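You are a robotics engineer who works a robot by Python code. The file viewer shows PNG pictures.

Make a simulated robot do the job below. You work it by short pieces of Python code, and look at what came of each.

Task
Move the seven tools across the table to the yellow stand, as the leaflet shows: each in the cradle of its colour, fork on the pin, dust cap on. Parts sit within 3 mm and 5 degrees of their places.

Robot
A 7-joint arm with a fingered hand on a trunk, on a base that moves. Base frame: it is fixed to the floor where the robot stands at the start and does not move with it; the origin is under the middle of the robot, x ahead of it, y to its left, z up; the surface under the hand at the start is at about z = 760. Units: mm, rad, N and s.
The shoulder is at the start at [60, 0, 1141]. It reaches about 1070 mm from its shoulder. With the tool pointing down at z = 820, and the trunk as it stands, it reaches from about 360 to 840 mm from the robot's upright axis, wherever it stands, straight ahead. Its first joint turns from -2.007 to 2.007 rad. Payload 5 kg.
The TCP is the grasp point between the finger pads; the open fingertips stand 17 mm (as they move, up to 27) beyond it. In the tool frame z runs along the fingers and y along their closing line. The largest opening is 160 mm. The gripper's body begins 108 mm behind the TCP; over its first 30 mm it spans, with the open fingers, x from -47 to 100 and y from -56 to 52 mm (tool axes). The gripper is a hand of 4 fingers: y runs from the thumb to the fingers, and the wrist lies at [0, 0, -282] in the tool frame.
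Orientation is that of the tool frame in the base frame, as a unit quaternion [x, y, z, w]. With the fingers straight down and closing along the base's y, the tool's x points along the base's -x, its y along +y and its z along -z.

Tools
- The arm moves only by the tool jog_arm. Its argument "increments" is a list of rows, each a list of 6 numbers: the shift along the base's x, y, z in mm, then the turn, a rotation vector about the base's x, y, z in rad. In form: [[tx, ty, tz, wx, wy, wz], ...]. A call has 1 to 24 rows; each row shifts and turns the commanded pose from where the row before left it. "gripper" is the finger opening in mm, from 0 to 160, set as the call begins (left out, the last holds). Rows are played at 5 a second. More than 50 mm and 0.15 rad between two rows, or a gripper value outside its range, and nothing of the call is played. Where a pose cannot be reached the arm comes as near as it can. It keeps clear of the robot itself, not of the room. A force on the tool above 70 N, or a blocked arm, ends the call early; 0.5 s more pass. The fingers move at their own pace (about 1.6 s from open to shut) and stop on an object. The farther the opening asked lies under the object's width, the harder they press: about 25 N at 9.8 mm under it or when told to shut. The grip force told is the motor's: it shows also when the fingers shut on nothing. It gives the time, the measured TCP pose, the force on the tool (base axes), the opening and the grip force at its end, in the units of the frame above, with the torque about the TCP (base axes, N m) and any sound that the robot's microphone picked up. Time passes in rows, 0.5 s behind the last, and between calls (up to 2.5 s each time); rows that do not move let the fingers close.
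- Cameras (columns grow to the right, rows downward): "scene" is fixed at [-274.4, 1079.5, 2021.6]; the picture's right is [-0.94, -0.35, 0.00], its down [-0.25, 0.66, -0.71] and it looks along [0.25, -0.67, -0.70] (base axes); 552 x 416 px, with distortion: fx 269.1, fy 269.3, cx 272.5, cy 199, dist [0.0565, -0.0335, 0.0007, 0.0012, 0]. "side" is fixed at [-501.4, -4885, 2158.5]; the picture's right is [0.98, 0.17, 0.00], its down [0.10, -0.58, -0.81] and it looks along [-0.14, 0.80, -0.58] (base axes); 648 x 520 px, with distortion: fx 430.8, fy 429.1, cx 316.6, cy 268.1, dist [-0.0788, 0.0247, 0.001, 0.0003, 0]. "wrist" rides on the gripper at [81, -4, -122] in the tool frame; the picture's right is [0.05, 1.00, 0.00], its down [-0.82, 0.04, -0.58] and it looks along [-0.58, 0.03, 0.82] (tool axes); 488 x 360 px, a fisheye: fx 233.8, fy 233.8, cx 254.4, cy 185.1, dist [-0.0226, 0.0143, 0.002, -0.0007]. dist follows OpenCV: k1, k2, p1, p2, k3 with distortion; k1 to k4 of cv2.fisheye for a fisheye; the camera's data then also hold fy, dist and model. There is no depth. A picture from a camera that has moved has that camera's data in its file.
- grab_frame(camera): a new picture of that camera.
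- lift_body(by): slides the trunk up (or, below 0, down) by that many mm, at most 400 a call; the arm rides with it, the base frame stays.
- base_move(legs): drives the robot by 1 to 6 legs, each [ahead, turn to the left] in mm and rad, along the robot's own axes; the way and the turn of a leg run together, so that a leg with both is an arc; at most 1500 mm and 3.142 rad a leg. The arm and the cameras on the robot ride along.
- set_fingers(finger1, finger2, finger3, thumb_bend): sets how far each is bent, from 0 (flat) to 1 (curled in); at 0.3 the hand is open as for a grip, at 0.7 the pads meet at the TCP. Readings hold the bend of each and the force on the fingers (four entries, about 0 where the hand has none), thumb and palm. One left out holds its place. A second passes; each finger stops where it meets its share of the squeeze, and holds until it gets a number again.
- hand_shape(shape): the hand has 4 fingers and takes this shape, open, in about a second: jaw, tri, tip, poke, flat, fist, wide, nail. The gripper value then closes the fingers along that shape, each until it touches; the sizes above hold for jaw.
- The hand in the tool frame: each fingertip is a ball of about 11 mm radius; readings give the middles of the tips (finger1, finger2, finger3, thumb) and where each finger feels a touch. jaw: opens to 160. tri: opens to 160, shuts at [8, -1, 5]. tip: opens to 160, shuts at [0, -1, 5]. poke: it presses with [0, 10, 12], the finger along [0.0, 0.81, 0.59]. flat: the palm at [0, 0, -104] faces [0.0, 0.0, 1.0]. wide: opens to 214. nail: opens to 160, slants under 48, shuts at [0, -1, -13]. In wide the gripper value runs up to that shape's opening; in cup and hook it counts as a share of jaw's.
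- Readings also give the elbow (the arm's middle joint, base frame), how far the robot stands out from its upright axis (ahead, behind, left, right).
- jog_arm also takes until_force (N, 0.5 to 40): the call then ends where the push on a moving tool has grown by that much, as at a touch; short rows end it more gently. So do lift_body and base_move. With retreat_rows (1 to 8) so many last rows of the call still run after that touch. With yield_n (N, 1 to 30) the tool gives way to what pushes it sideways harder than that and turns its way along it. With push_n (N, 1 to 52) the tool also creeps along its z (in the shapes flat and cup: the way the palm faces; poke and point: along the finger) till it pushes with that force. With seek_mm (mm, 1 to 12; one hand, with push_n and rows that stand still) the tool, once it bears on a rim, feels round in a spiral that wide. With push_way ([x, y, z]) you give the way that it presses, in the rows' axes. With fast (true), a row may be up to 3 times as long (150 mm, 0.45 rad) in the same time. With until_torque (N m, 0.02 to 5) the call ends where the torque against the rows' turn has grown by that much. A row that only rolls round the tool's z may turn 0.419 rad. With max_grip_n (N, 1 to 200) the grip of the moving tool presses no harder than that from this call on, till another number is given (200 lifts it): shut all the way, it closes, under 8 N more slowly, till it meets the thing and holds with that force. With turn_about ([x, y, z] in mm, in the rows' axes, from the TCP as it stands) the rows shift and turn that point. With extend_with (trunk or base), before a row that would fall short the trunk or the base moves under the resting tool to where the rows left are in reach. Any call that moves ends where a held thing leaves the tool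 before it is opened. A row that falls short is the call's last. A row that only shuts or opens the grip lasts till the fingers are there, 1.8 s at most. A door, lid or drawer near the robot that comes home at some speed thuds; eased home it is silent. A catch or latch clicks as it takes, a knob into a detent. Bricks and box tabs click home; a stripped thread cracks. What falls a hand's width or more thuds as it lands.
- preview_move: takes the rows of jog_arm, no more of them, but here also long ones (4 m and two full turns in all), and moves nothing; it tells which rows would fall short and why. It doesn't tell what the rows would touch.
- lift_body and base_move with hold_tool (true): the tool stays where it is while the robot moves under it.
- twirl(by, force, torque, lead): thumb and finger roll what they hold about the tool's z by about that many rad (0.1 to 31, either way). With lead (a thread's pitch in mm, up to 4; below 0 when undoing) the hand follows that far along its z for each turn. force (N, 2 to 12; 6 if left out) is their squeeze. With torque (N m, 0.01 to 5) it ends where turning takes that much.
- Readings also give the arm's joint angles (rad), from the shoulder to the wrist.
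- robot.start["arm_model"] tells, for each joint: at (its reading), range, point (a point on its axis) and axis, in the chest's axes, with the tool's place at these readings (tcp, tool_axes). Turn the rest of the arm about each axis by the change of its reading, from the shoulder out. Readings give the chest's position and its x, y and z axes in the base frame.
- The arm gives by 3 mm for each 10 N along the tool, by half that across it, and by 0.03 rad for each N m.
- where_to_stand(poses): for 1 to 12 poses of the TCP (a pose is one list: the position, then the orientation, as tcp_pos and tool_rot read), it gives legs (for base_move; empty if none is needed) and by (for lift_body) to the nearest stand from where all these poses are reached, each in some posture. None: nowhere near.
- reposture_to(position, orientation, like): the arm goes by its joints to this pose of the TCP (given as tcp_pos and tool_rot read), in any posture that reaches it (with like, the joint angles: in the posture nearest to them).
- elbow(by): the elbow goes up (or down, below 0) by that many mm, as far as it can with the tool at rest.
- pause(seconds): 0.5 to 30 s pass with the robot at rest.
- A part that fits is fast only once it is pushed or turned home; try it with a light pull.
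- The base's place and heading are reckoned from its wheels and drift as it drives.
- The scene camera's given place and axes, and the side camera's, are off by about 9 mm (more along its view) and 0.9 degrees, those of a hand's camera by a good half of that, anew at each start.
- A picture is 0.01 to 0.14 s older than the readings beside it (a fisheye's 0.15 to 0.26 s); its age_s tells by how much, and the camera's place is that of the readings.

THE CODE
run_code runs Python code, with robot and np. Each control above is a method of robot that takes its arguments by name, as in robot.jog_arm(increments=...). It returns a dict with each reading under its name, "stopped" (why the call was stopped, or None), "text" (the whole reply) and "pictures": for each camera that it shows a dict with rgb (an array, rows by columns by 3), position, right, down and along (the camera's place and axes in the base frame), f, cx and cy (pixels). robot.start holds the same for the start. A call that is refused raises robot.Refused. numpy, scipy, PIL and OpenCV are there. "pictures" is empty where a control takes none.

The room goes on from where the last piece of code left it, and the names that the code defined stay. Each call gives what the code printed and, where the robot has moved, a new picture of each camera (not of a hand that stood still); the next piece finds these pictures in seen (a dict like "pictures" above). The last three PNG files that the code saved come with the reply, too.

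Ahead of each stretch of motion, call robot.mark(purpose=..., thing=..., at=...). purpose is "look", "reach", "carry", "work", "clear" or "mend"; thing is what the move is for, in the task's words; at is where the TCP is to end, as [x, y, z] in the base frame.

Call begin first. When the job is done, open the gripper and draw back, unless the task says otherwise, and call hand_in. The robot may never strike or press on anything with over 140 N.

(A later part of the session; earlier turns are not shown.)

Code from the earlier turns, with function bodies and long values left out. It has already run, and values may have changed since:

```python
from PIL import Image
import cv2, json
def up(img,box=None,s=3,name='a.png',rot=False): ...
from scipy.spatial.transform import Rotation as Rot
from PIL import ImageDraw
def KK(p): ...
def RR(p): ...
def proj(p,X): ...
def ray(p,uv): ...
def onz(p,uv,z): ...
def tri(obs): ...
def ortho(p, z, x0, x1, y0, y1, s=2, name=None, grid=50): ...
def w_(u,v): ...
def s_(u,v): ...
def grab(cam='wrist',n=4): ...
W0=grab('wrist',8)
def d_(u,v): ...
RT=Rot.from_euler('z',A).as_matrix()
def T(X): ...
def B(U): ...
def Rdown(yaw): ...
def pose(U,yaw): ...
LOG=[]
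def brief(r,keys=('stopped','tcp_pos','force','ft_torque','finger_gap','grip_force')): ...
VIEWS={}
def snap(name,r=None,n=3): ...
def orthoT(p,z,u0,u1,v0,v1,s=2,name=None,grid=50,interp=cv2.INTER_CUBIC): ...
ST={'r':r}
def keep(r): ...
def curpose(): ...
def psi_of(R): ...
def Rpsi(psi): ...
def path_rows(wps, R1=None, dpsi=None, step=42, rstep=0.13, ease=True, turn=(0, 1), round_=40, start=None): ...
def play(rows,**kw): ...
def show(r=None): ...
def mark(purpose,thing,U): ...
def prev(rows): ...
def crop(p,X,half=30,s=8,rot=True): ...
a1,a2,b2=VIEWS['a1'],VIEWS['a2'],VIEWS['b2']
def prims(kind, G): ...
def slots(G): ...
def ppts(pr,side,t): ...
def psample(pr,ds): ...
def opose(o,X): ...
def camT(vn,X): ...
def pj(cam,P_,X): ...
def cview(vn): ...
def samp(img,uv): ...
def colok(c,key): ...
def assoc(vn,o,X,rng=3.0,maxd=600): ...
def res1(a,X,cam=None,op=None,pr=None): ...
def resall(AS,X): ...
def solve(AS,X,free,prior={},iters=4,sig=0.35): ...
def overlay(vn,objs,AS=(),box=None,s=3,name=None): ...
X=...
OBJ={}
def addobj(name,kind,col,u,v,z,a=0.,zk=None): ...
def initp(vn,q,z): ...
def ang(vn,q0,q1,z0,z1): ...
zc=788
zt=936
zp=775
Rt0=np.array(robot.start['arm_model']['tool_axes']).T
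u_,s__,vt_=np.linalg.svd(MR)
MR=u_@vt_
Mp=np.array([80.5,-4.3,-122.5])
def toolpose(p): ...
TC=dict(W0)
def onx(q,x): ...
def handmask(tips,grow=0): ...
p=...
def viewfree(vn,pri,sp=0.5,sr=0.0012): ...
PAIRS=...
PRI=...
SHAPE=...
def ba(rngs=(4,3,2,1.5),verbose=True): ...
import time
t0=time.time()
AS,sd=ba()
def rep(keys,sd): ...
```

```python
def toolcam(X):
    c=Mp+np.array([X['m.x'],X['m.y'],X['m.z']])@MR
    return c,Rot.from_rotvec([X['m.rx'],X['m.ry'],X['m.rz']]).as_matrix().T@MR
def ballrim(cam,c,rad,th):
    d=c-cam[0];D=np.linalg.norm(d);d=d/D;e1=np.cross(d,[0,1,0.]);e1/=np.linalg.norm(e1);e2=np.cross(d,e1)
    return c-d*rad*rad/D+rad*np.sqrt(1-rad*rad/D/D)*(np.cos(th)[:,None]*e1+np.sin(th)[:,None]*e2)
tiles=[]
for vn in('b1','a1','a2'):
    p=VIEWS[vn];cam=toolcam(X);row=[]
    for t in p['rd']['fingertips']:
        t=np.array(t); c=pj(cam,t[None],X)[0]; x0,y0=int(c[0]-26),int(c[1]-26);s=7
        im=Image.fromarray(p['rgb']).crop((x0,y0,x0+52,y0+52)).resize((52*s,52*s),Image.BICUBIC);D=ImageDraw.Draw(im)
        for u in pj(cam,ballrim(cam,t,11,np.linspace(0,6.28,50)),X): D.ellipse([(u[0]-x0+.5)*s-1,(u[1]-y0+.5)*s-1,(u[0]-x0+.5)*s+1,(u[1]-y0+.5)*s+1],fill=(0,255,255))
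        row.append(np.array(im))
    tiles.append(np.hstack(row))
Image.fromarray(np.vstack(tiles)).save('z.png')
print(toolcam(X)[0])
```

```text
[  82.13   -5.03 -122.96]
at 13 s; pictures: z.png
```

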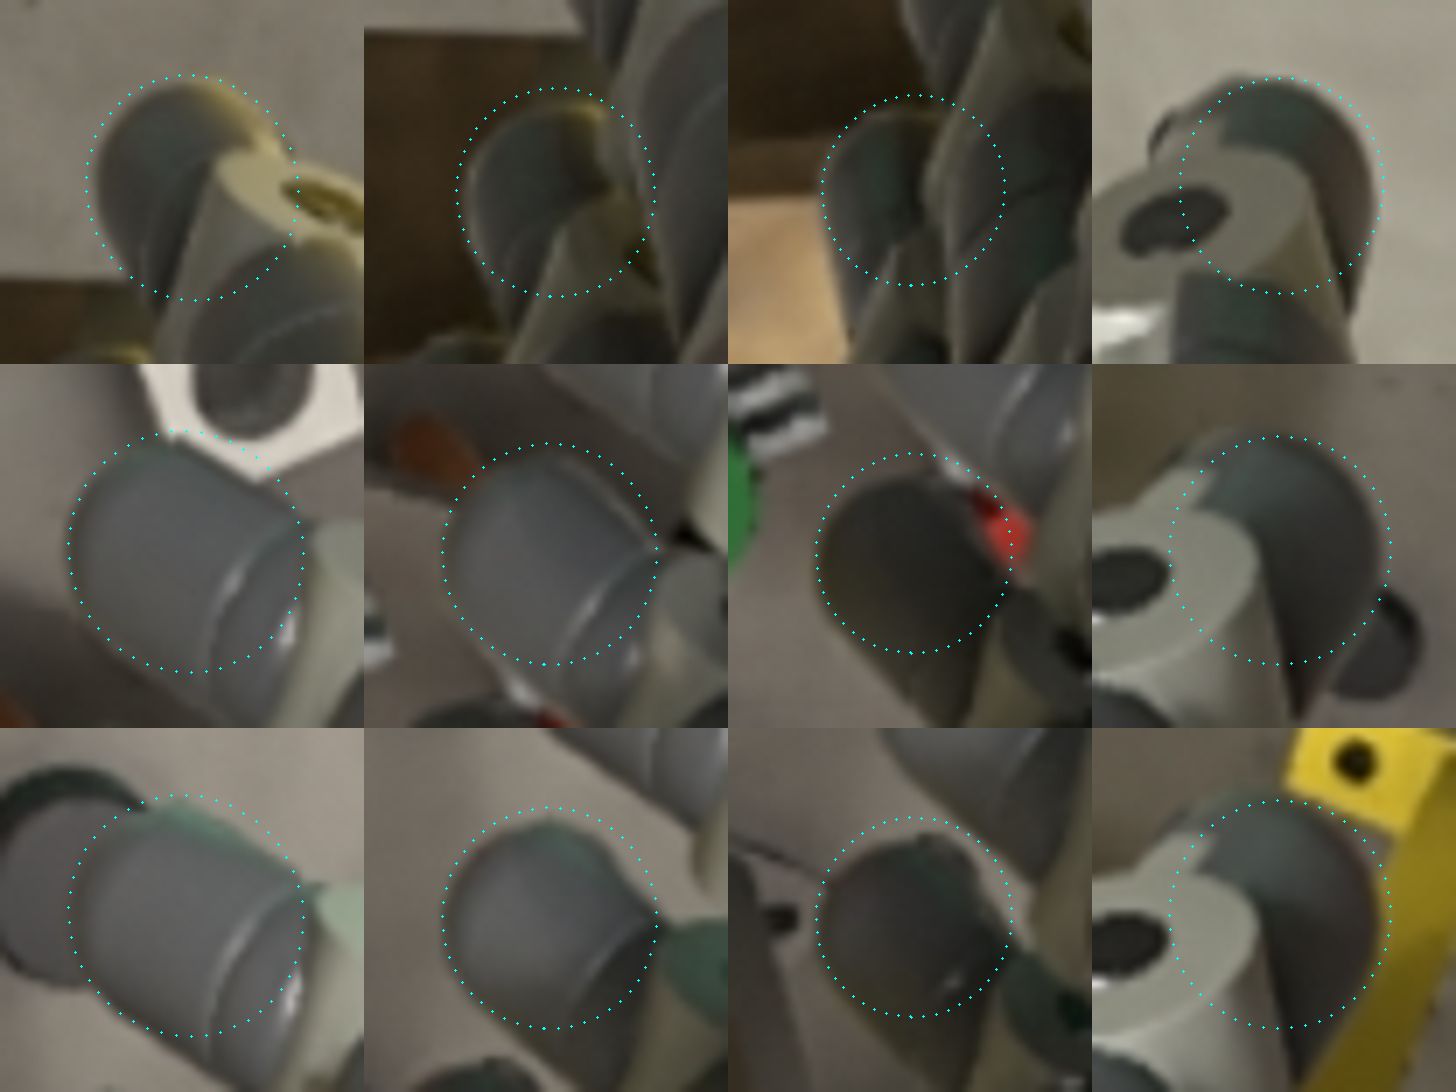

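```python
def snap(name,r=None,n=3):
    p=grab('wrist',n); r=r or ST['r']
    p['rd']={k:v for k,v in r.items() if k!='pictures'}; p['mask']=handmask(r['fingertips'],1)
    for s in('x','y','z','rx','ry','rz'): X.pop(name+'.'+s,None)
    VIEWS[name]=p; return p
def dirv(a): return np.array([np.cos(np.radians(a)),np.sin(np.radians(a)),0.])
def cradle_grasp(k,dz=-1.0):
    o=OBJ[k]; c,R=opose(o,X); a=X[k+'.a']; psi=(a-180+180)%360-180
    ty=T(Rpsi(psi).as_matrix()[:,1])
    return c+dirv(a)*7+ty*1.0+np.array([0,0,dz]),psi
# commanded pose, tracked from the rows sent
CMD={'p':B([400.5,91,900.9]),'R':Rot.from_rotvec(B([-0.008,0,0]))*Rpsi(26.07)}
print(T(CMD['R'].as_matrix()[:,2]))
g,psi=cradle_grasp('c_red');print(g,psi)
def play(rows,**kw):
    n=len(rows); k=int(np.ceil(n/24)); m=int(np.ceil(n/k))
    for i in range(0,n,m):
        r=keep(robot.jog_arm(increments=rows[i:i+m],**kw))
        for w in rows[i:i+m]: CMD['p']=CMD['p']+w[:3]; CMD['R']=Rot.from_rotvec(w[3:])*CMD['R']
        if r['stopped']:
            CMD['p'],CMD['R']=curpose(); break
    return r
def cmderr():
    p,R=curpose(); print('   meas-cmd',T(p-CMD['p']),np.round(T((R*CMD['R'].inv()).as_rotvec())*1000,1))
def cm(): return CMD['p'].copy(),CMD['R']
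cmderr()
mark('reach','red cradle',g)
r=play(path_rows([g+[0,0,22]],Rpsi(psi),start=cm()),gripper=80);show();cmderr()
p=snap('a3');print(toolpose(p)[0]);up(p['rgb'],None,3,'w1.png',True)
```

```text
[-0.   -0.01 -1.  ]
[400.32  93.45 785.57] 24.755063631317057
   meas-cmd [-0.98  0.79  2.9 ] [ 3.8  1.5 -4. ]
t 14.6 stop None T [399.4  92.5 808. ] psi 24.97 zdir [ 2. -2.] F [ 0.  -1.3  0.8] M [0.   0.02 0.02] gap 80.3 gf 0.0
    ["joints allow a turn about the tool's z of: [6.283, -1.745]"]
   meas-cmd [-0.95 -0.91  0.43] [-1.8 -2.2  3.8]
[399.81  92.37 806.81]
at 15 s; pictures: scene, wrist, side, w1.png
```

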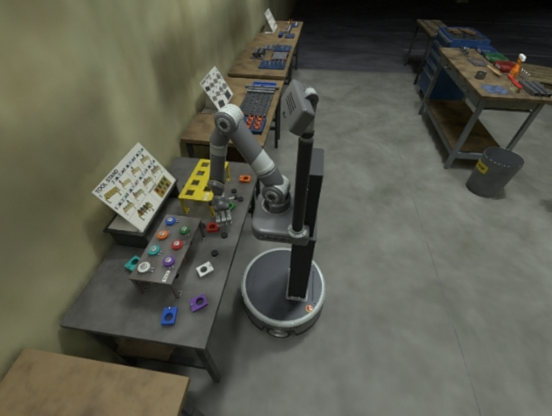

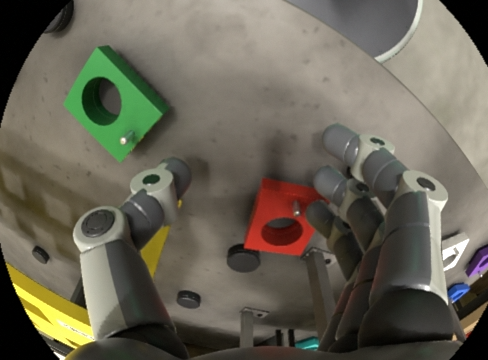

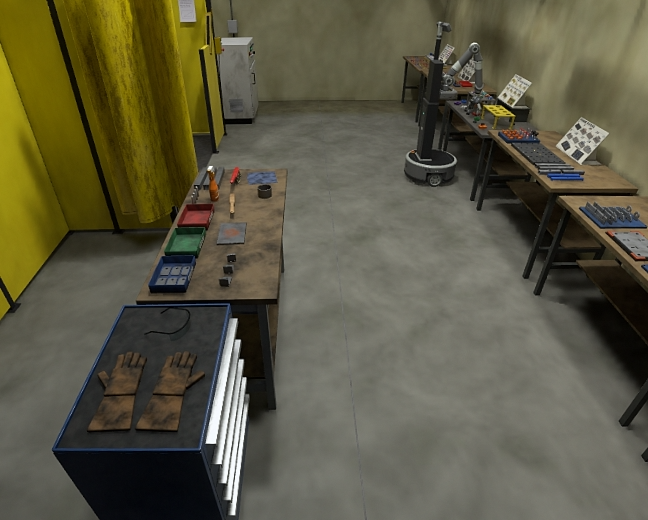

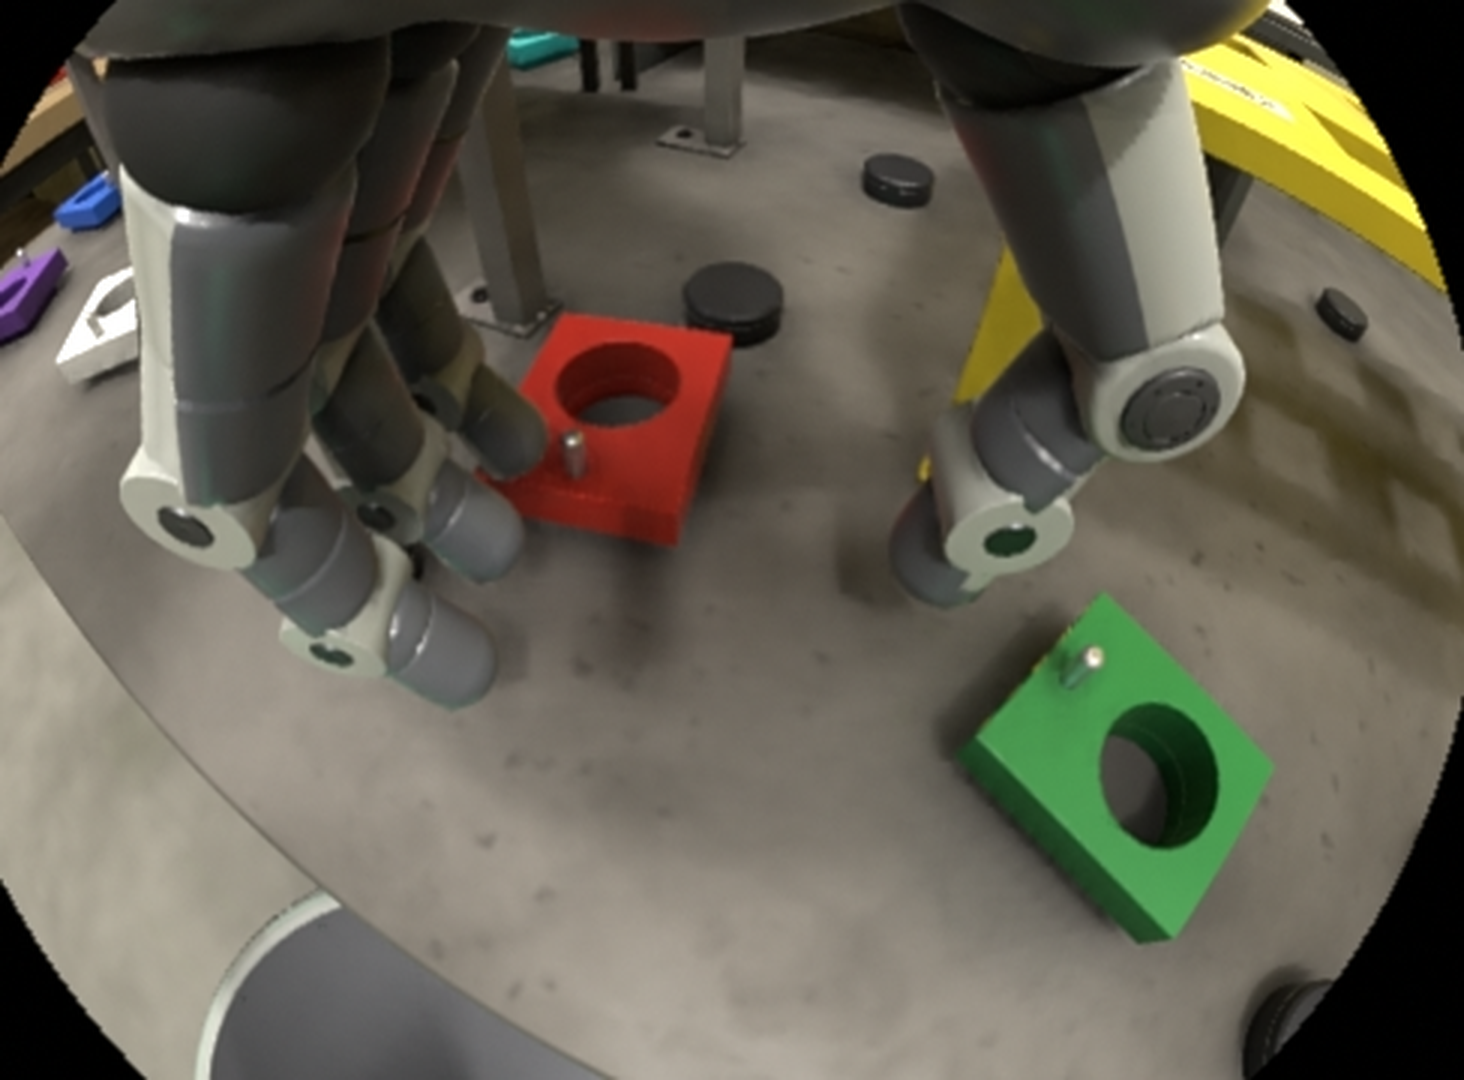

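```python
print(ST['r']['text'])
for l in LOG: print(l['t'],l['joint angles'],l['elbow'],l['chest position'])
S1=grab('scene',6); up(S1['rgb'],(170,100,300,290),7,'s.png')
q=cview('a3'); h=T(onz(q,w_(618,383),X['zc'])); c1=T(onz(q,w_(733,337),X['zc'])); c2=T(onz(q,w_(682,512),X['zc']));print(h,np.degrees(np.arctan2(*(c2-c1)[1::-1])))
overlay('a3',OBJ.values(),name='o1.png')
```

```text
t: 14.6
tcp_pos: [372.9, 170.3, 808.0]
tool_rot: [-0.313, 0.95, -0.001, 0.001]
force: [0.3, -1.3, 0.8]
ft_torque: [0.0, 0.02, 0.02]
finger_gap: 80.3
grip_force: 0.0
shape: jaw
bend: [0.5, 0.5, 0.5, 0.5]
finger forces: [0.1, 0.1, 0.0, 0.1, 0.1, 0.0]
fingertips: [[29.8, 49.6, 6.5], [0.8, 50.7, 5.9], [-30.0, 50.0, 6.2], [0.4, -53.0, 4.4]]
joint angles: [0.225, 0.478, 0.026, 2.457, -0.127, 0.237, -2.176]
elbow: [252.5, 164.6, 1464.7]
joints allow a turn about the tool's z of: [6.283, -1.745]
trunk travel left (down, up): [-750.0, 240.0]
robot x, y, heading: [-14.6, 152.5, 0.225]
stands out: [440.0, 302.0, 345.0, 345.0]
chest position: [-17.7, 149.6, 1141.2]
chest axes: [[0.9744, 0.2247, 0.0], [-0.2247, 0.9744, 0.0], [0.0, 0.0, 1.0]]
11.5 [0.063, -0.056, 0.244, 2.253, -0.272, 1.103, -1.887] [56.4, 174.3, 1528.3] [-17.6, 149.7, 1141.1]
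13.4 [0.246, 0.188, 0.045, 2.461, -0.171, 0.571, -2.32] [153.2, 163.6, 1511.8] [-17.9, 149.7, 1141.1]
14.6 [0.225, 0.478, 0.026, 2.457, -0.127, 0.237, -2.176] [252.5, 164.6, 1464.7] [-17.7, 149.6, 1141.2]
[448.83 145.01 786.57] -164.4683356192048
at 15 s; pictures: s.png, o1.png
```

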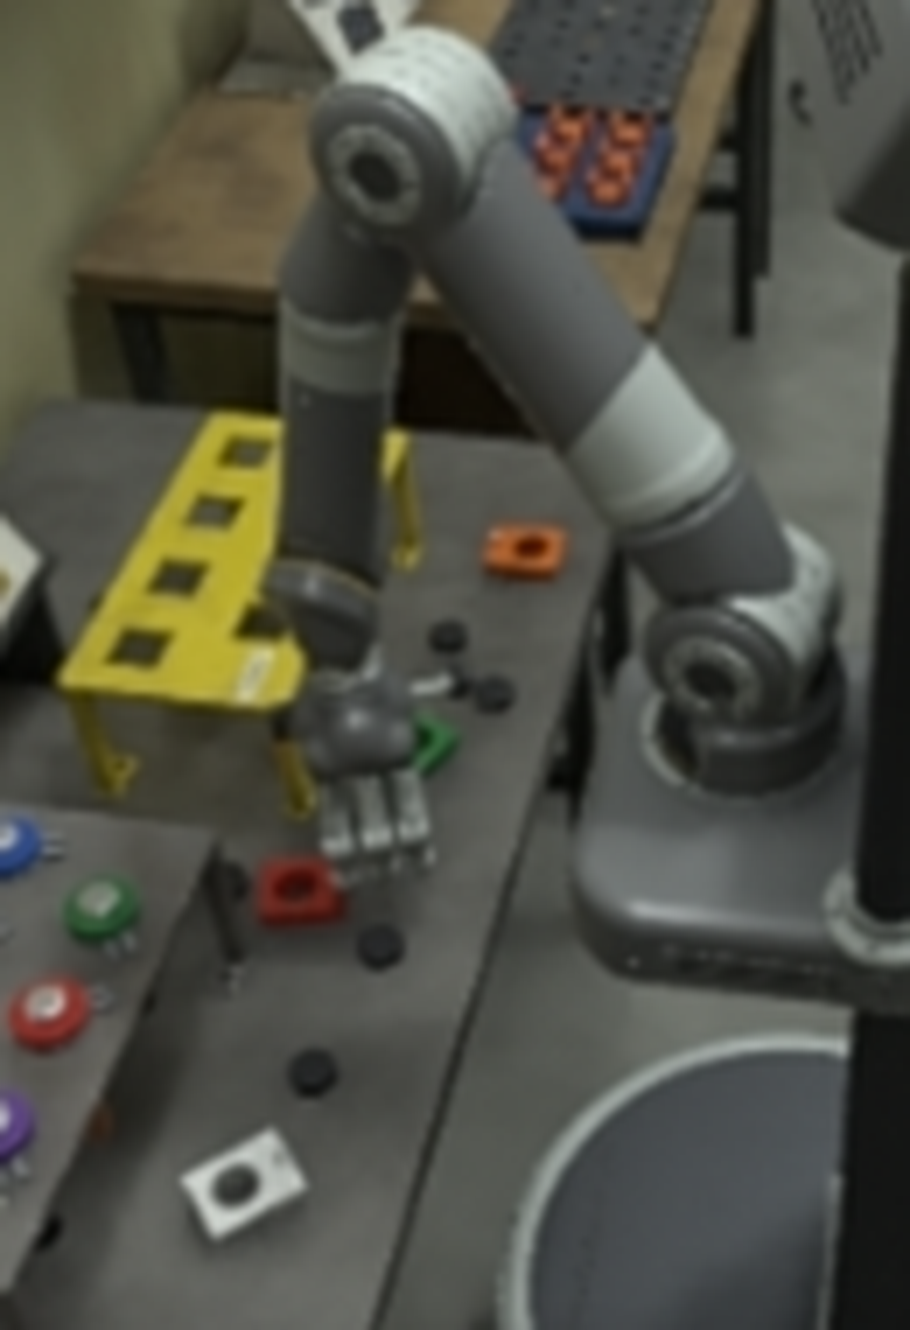

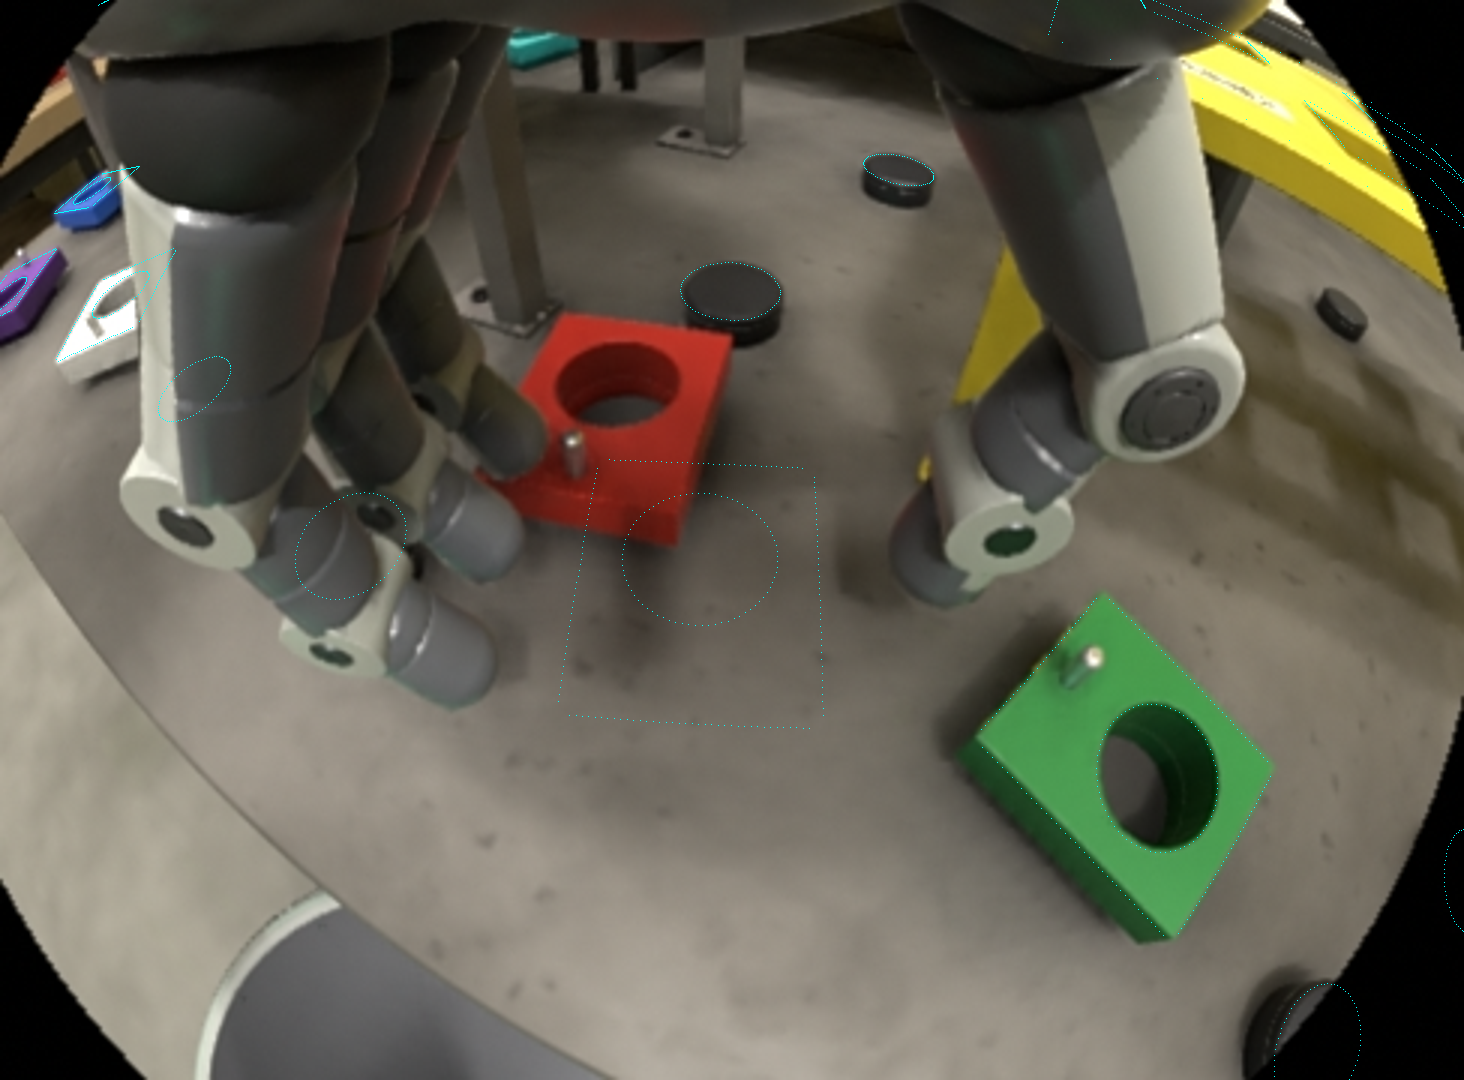

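```python
addobj('c_red2','cradle','red',448.8,145,786,-164.5,'zc')
PAIRS['a3']=['c_red2','c_green','p2','p3']
AS,sd=ba((4,3,2,1.5),False)
MK=['m.x','m.y','m.z','m.rx','m.ry','m.rz','m.f']
rep(MK+SHAPE,sd); rep([k for k in sd if k.startswith(('c_red2','a3','stand'))],sd)
print('rack corner',T(tri([(cview(v),w_(*q)) for v,q in [('b2',(1133,757)),('a1',(790,625)),('a2',(503,203))]])[0]))
print('rack br',T(tri([(cview(v),w_(*q)) for v,q in [('a1',(849,324)),('a2',(752,46))]])[0]))
print('pin top',T(tri([(cview(v),w_(*q)) for v,q in [('a1',(1093,877)),('a2',(957,770)),('a3',(1093,657))]])[0]),X['c_green.u'],X['c_green.v'],X['c_green.a'])
print('cap7',T(onz(cview('a3'),w_(1343,306),X['zp'])),T(onz(cview('a2'),w_(1275,412),X['zp'])))
print('blue tool tip',T(tri([(cview(v),w_(*q)) for v,q in [('a2',(626,238)),('a3',(608,92))]])[0]))
print(cradle_grasp('c_red2'))
overlay('a3',[OBJ[k] for k in PAIRS['a3']],AS,name='o1.png')
```

```text
m.x=-0.18(2.39)  m.y=-1.25(1.81)  m.z=-2.13(2.01)  m.rx=0.0075(0.0016)  m.ry=0.0019(0.0022)  m.rz=0.0024(0.0026)  m.f=-0.0004(0.0011)  cW=57.80(0.16)  cF=42.80(0.13)  cT=15.51(0.19)  cH=24.42(0.18)  cR=18.78(0.06)  sW=48.15(0.27)  sT=9.33(0.24)  sP=93.90(0.30)  sQ=95.75(0.27)  s0=-148.11(0.44)  s1=52.07(0.38)  s2=-335.00(3.00)  s3=53.85(0.28)  tR=25.56(0.09)  tT=9.93(0.28)  kR=13.63(0.23)  kH=8.61(0.23)  fI=3.71(0.28)  fO=8.72(0.29)  fZ=-11.34(0.35)  pR=18.35(0.13)  pH=12.44(0.23)  zc=786.42(1.58)  zt=937.64(1.59)  zp=774.80(1.59)
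a3.x=-0.55(0.35)  a3.y=0.36(0.36)  a3.z=0.30(0.39)  a3.rx=-0.0003(0.0009)  a3.ry=-0.0001(0.0009)  a3.rz=-0.0006(0.0008)  c_red2.u=448.70(1.98)  c_red2.v=146.38(2.22)  c_red2.a=-165.38(0.24)  stand.u=623.91(1.84)  stand.v=4.59(1.92)  stand.a=0.83(0.19)  stand.z=902.22(1.60)
rack corner [475.08 207.13 916.65]
rack br [671.39 209.   918.6 ]
pin top [416.08   0.74 798.74] 401.9510000895469 -31.647820841131793 66.45706227145715
cap7 [ 751.75 -169.28  774.8 ] [ 750.18 -166.65  774.8 ]
blue tool tip [617.57 260.77 805.12]
(array([441.67, 145.58, 785.42]), np.float64(14.618649127877575))
at 15 s; pictures: o1.png
```

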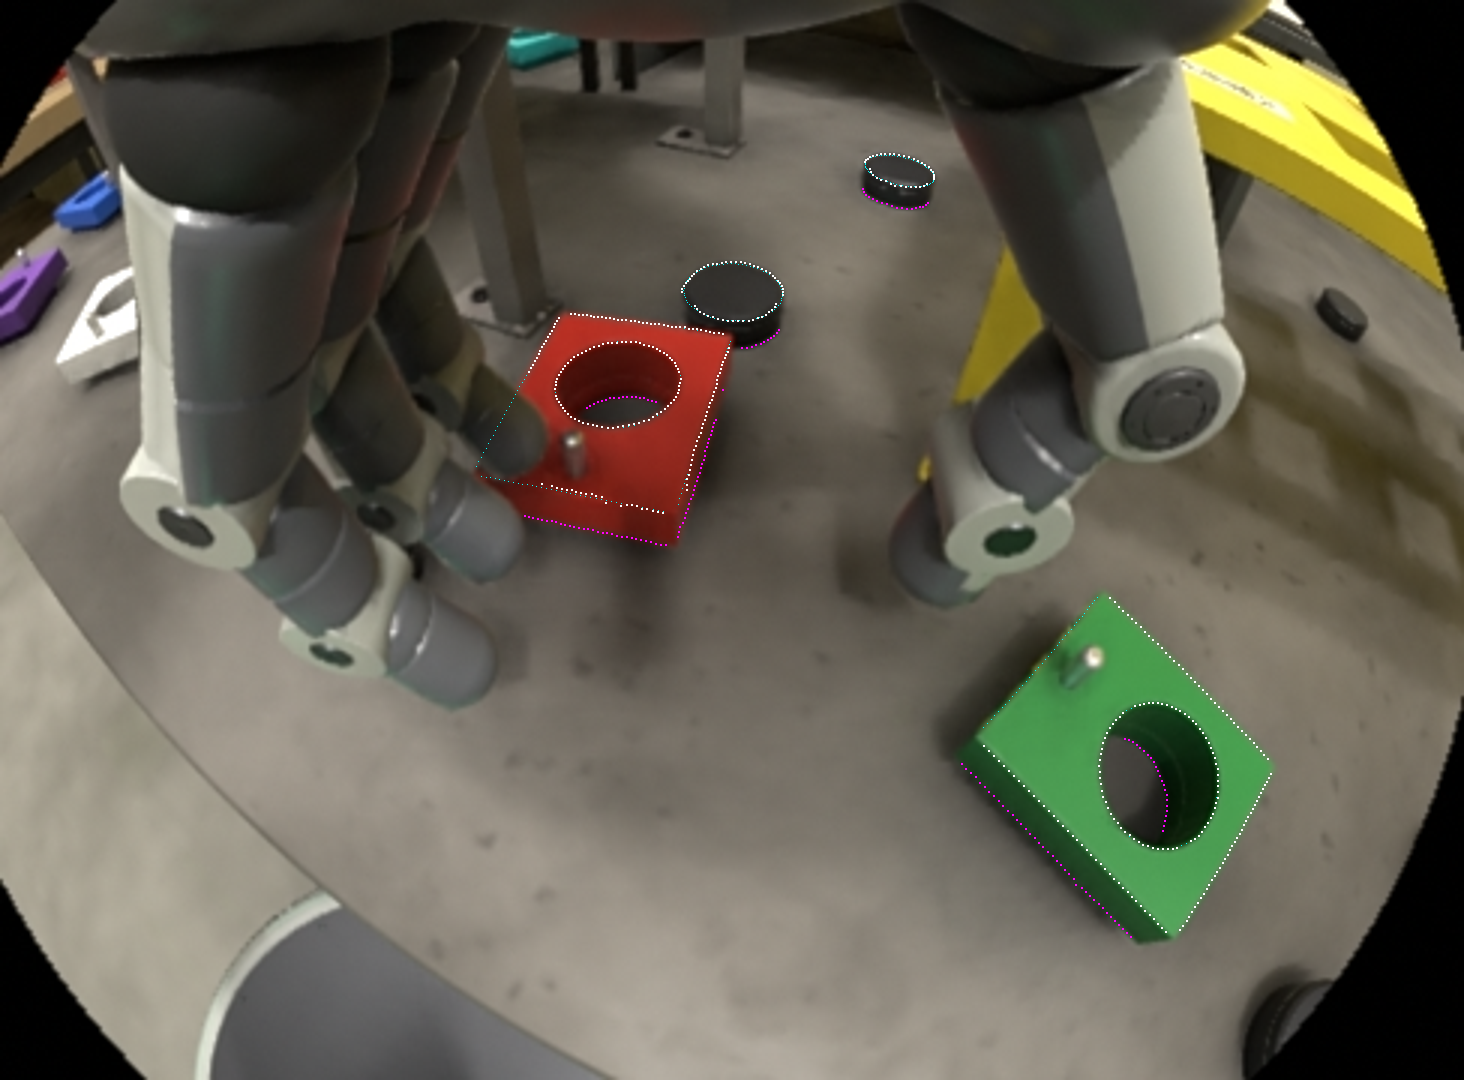

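```python
g,psi=cradle_grasp('c_red2'); g=g+dirv(X['c_red2.a'])*3
Rg=Rpsi(psi)*Rot.from_rotvec([-0.02,0,0])
mark('reach','red cradle',g)
r=play(path_rows([[420,122,816],g+[0,0,22]],Rg,start=cm(),step=30),gripper=80);show();cmderr()
if not r['stopped']:
    r=play(path_rows([g],Rg,start=cm(),step=8,ease=False),until_force=6);show();cmderr()
p=snap('a4');print(toolpose(p)[0]);overlay('a4',[OBJ[k] for k in PAIRS['a3']],name='o1.png')
```

```text
t 15.9 stop None T [438.8 143.8 807.9] psi 14.85 zdir [-6. 14.] F [ 0.8 -0.7  0.1] M [0.05 0.02 0.  ] gap 80.1 gf 0.0
    ["joints allow a turn about the tool's z of: [6.283, -1.92]"]
   meas-cmd [ 0.01 -1.01  0.48] [-5.5  1.3  4.1]
t 17.1 stop None T [437.4 143.9 785.1] psi 14.85 zdir [-8. 16.] F [ 0.1 -0.4 -0.5] M [-0.01 -0.01 -0.01] gap 80.1 gf 0.0
    ["joints allow a turn about the tool's z of: [6.283, -1.92]"]
   meas-cmd [-1.4  -0.93 -0.32] [-3.6  3.3  4.1]
[436.85 143.97 784.45]
at 17 s; pictures: scene, wrist, side, o1.png
```

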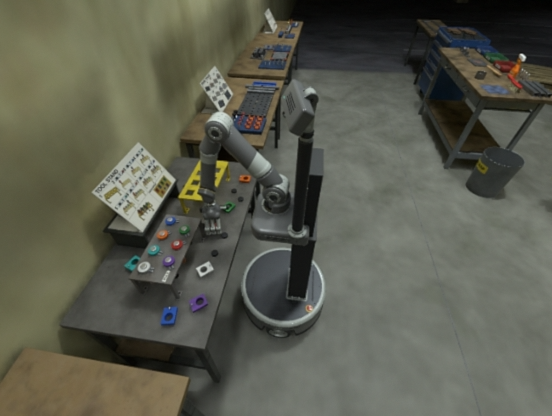

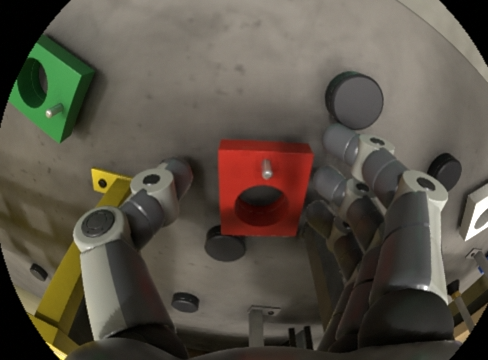

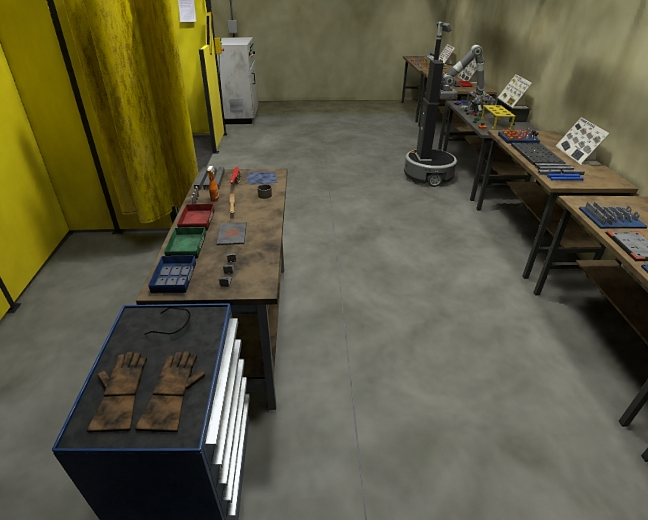

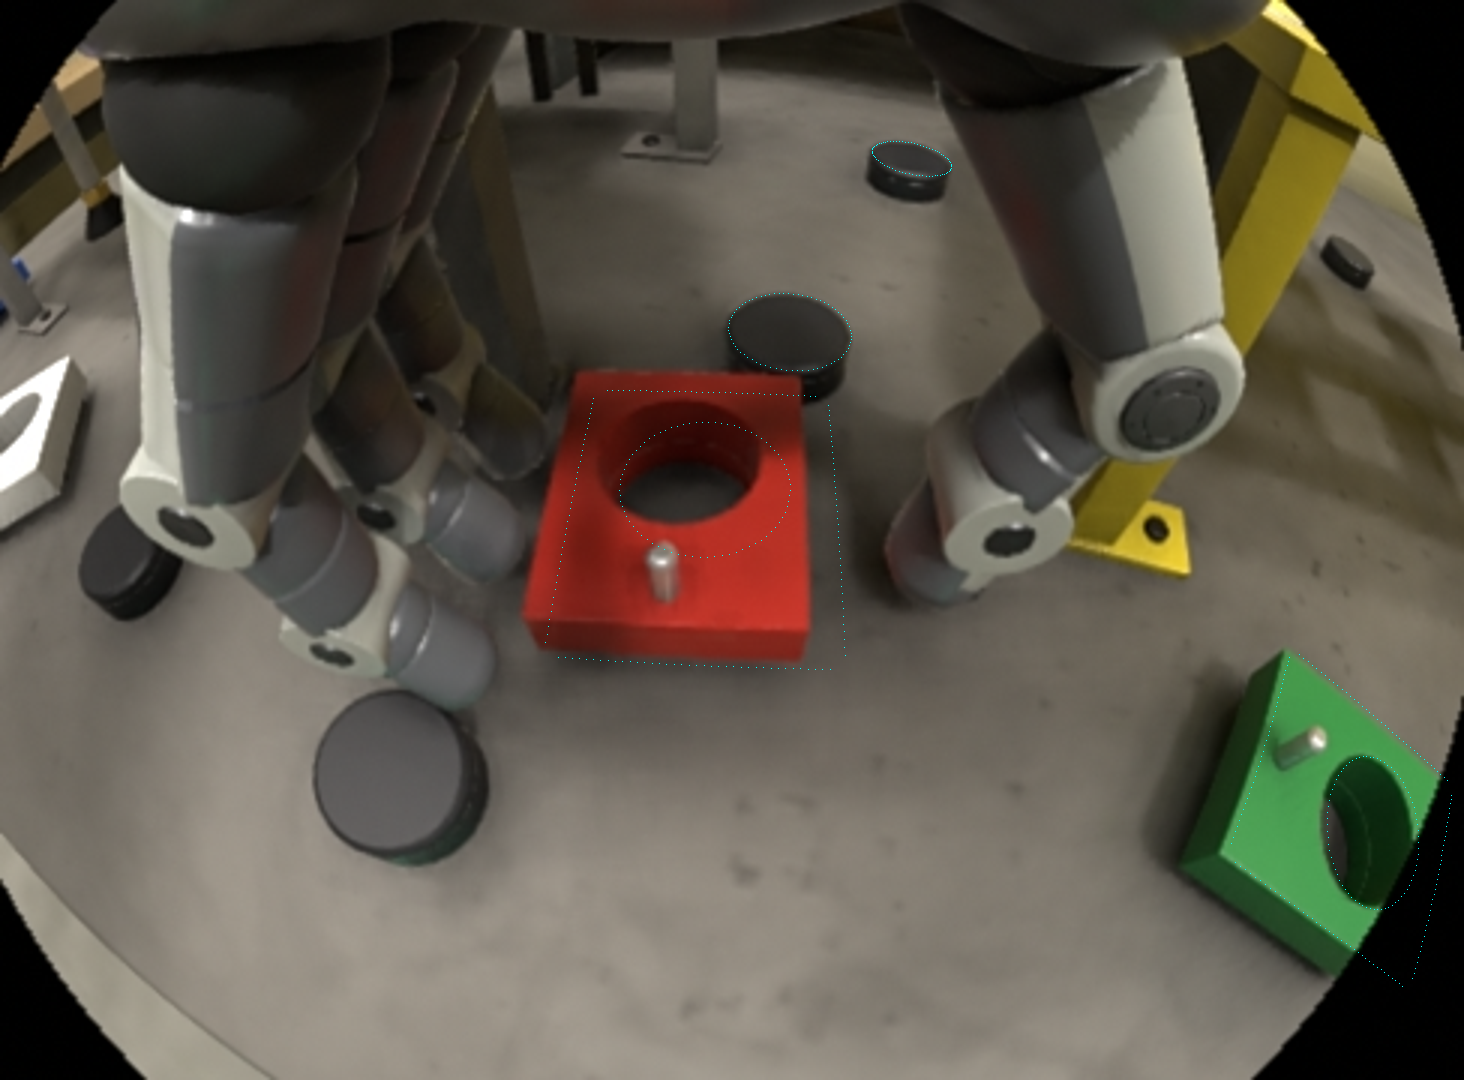

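```python
q=cview('a4'); h=T(onz(q,w_(680,460),X['zc']));print(h)
addobj('c_red3','cradle','red',h[0],h[1],786,-166,'zc')
PAIRS['a4']=['c_red3','c_green','p1','p2','p3','p0']
PAIRS['a3']=['c_green','p2','p3']
AS,sd=ba((5,3,2,1.5),False)
rep(MK+SHAPE,sd); rep([k for k in sd if k.startswith(('c_red3','a4','stand'))],sd)
def toolT(vn):
    c,R=toolpose(VIEWS[vn])
    if vn+'.x' in X:
        c0=T(VIEWS[vn]['position']); Rv=Rot.from_rotvec([X[vn+'.rx'],X[vn+'.ry'],X[vn+'.rz']]).as_matrix()
        c=c0+np.array([X[vn+'.x'],X[vn+'.y'],X[vn+'.z']])+Rv@(c-c0); R=Rv@R
    return c,R
def intool(vn,k):
    c,R=toolT(vn); o,Ro=opose(OBJ[k],X); return (o-c)@R,R.T@Ro
print(intool('a4','c_red3'))
rr=keep(robot.pause(seconds=0.5));show();cmderr()
p=snap('a5');print(toolpose(p)[0], np.abs(p['rgb'].astype(float)-VIEWS['a4']['rgb'])[140:240,215:315].mean())
overlay('a5',[OBJ[k] for k in PAIRS['a4']],name='o1.png')
S1=grab('scene',6); up(S1['rgb'],(175,170,255,260),12,'s.png')
```

```text
[453.8  153.9  786.42]
m.x=-0.11(2.18)  m.y=-2.56(1.71)  m.z=-3.90(1.89)  m.rx=0.0073(0.0013)  m.ry=0.0015(0.0021)  m.rz=0.0020(0.0024)  m.f=-0.0012(0.0009)  cW=58.05(0.14)  cF=43.10(0.10)  cT=15.29(0.13)  cH=24.51(0.15)  cR=18.83(0.05)  sW=48.31(0.27)  sT=9.36(0.24)  sP=94.21(0.27)  sQ=96.03(0.24)  s0=-148.55(0.41)  s1=52.28(0.37)  s2=-335.00(3.00)  s3=53.83(0.27)  tR=25.66(0.09)  tT=10.00(0.28)  kR=13.66(0.23)  kH=8.59(0.23)  fI=3.72(0.28)  fO=8.74(0.29)  fZ=-11.46(0.35)  pR=18.71(0.07)  pH=13.04(0.15)  zc=786.02(1.57)  zt=937.94(1.59)  zp=774.91(1.58)
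a4.x=-0.24(0.32)  a4.y=-0.29(0.31)  a4.z=1.05(0.33)  a4.rx=-0.0010(0.0008)  a4.ry=0.0004(0.0007)  a4.rz=-0.0015(0.0007)  c_red3.u=453.84(1.81)  c_red3.v=153.92(2.03)  c_red3.a=-165.47(0.18)  stand.u=622.70(1.73)  stand.v=3.93(1.78)  stand.a=0.88(0.18)  stand.z=902.58(1.59)
(array([-19.36,   5.68,  -0.53]), array([[ 1.  ,  0.01,  0.  ],
       [ 0.01, -1.  ,  0.02],
       [ 0.  , -0.02, -1.  ]]))
t 17.6 stop None T [437.2 143.8 785.4] psi 14.85 zdir [-6. 16.] F [0.  0.5 0.4] M [-0.    0.04  0.04] gap 80.1 gf 0.0
    ['mean force: [-0.06, -0.21, -0.52]']
   meas-cmd [-1.62 -0.99 -0.02] [-3.5  1.3  4.1]
[436.64 143.9  784.71] 4.481466666666667
at 18 s; pictures: scene, wrist, side, o1.png, s.png
```

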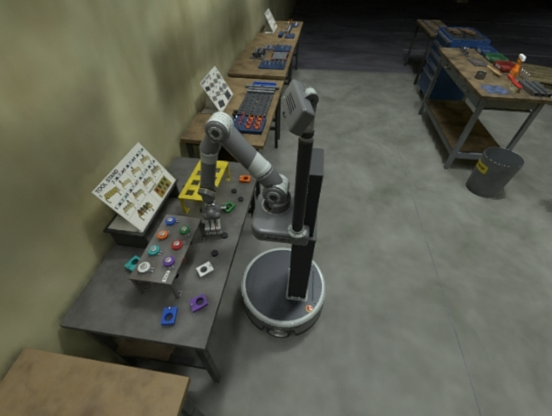

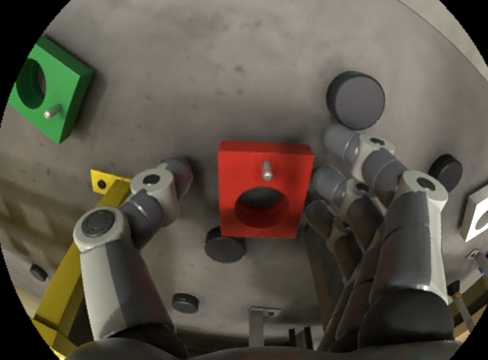

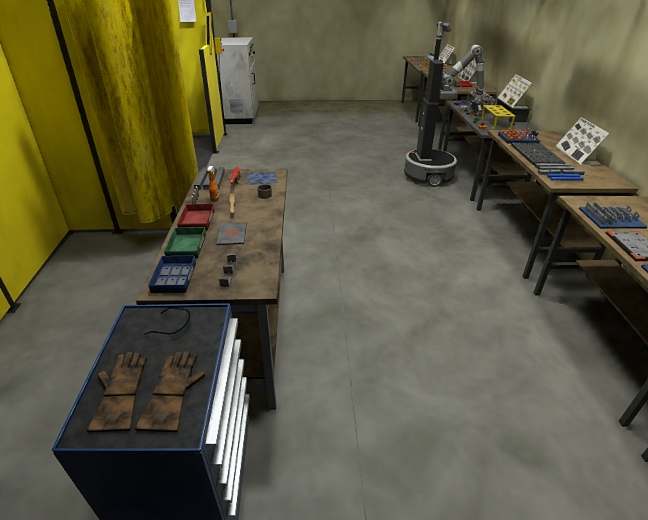

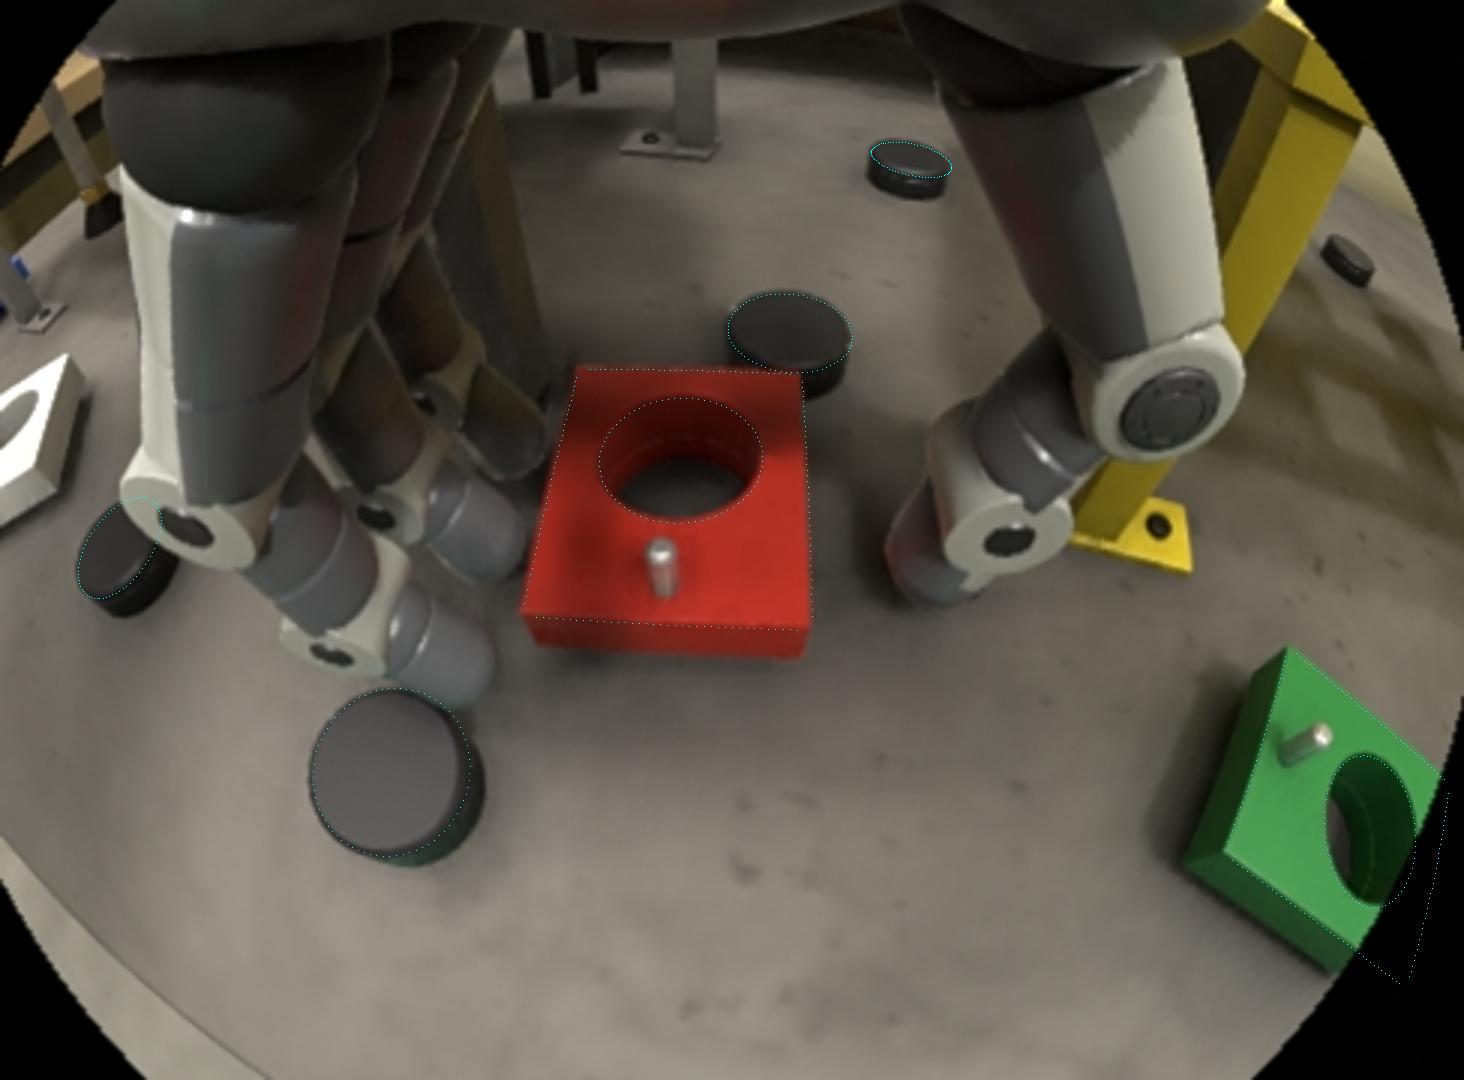

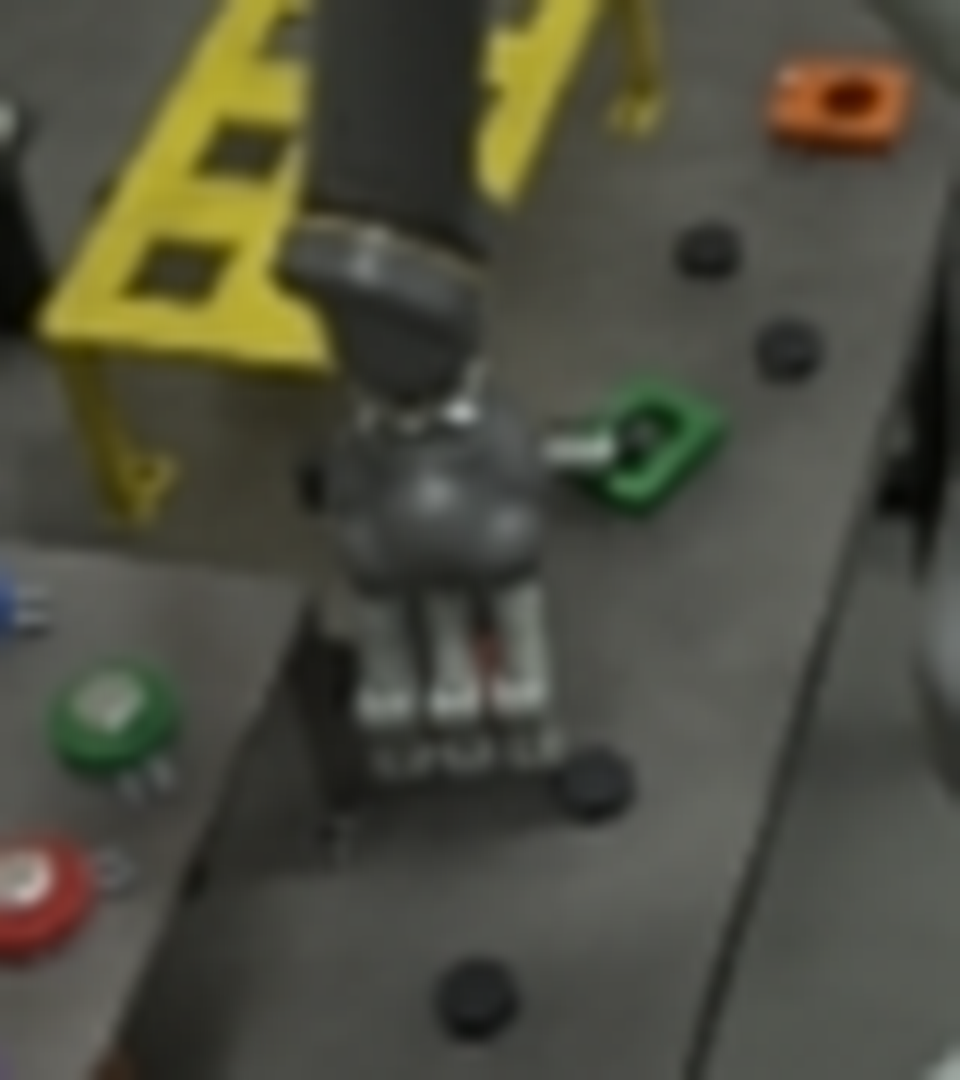

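```python
Z=[0.]*6
c,R=toolpose(VIEWS['a5'])
tg=T(CMD['p'])+R@np.array([-10.5,4.5,0]); tg[2]=785.4
Rg=CMD['R']*Rot.from_rotvec([0,-0.02,0]); print('zdir',T(Rg.as_matrix()[:,2]))
mark('reach','red cradle',tg)
r=play(path_rows([tg],Rg,start=cm(),step=5,ease=False),until_force=5);show();cmderr()
if not r['stopped']:
    r=play([Z],gripper=46,max_grip_n=16);print(r['text'])
p=snap('a6');overlay('a6',[OBJ['c_red3']],name='o1.png')
```

```text
zdir [ 0.01  0.02 -1.  ]
t 18.7 stop None T [445.8 150.8 785.1] psi 14.61 zdir [13. 26.] F [-0.4  0.3 -0.4] M [0.   0.   0.03] gap 80.1 gf 0.1
    ["joints allow a turn about the tool's z of: [6.283, -2.094]"]
   meas-cmd [-1.92 -1.04 -0.3 ] [2.  1.  0.4]
t: 20.0
tcp_pos: [407.0, 236.8, 784.8]
tool_rot: [-0.225, 0.974, 0.012, 0.007]
force: [0.2, 0.8, 0.3]
mean force: [0.0, 0.08, -0.41]
ft_torque: [0.04, 0.0, -0.01]
finger_gap: 53.8
grip_force: 16.0
shape: jaw
bend: [0.57, 0.57, 0.57, 0.56]
finger forces: [4.8, 4.9, 5.0, 0.0, 14.0, 0.0]
fingertips: [[30.4, 36.8, 5.7], [0.0, 37.1, 5.6], [-30.0, 37.9, 5.9], [-0.4, -39.5, 2.9]]
touch: [[29.8, 28.4, 5.3], [-0.3, 27.8, 6.2], [-30.3, 28.3, 5.9], [-0.2, -29.1, 3.9]]
joint angles: [0.079, 0.583, 0.033, 2.34, -0.023, 0.237, -1.944]
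elbow: [286.5, 200.0, 1440.1]
joints allow a turn about the tool's z of: [6.283, -2.094]
trunk travel left (down, up): [-750.0, 240.0]
robot x, y, heading: [-14.6, 152.5, 0.225]
stands out: [485.0, 302.0, 345.0, 345.0]
chest position: [-17.6, 149.6, 1141.1]
chest axes: [[0.9744, 0.2246, -0.0001], [-0.2246, 0.9744, -0.0001], [0.0001, 0.0001, 1.0]]
at 20 s; pictures: scene, wrist, side, o1.png
```

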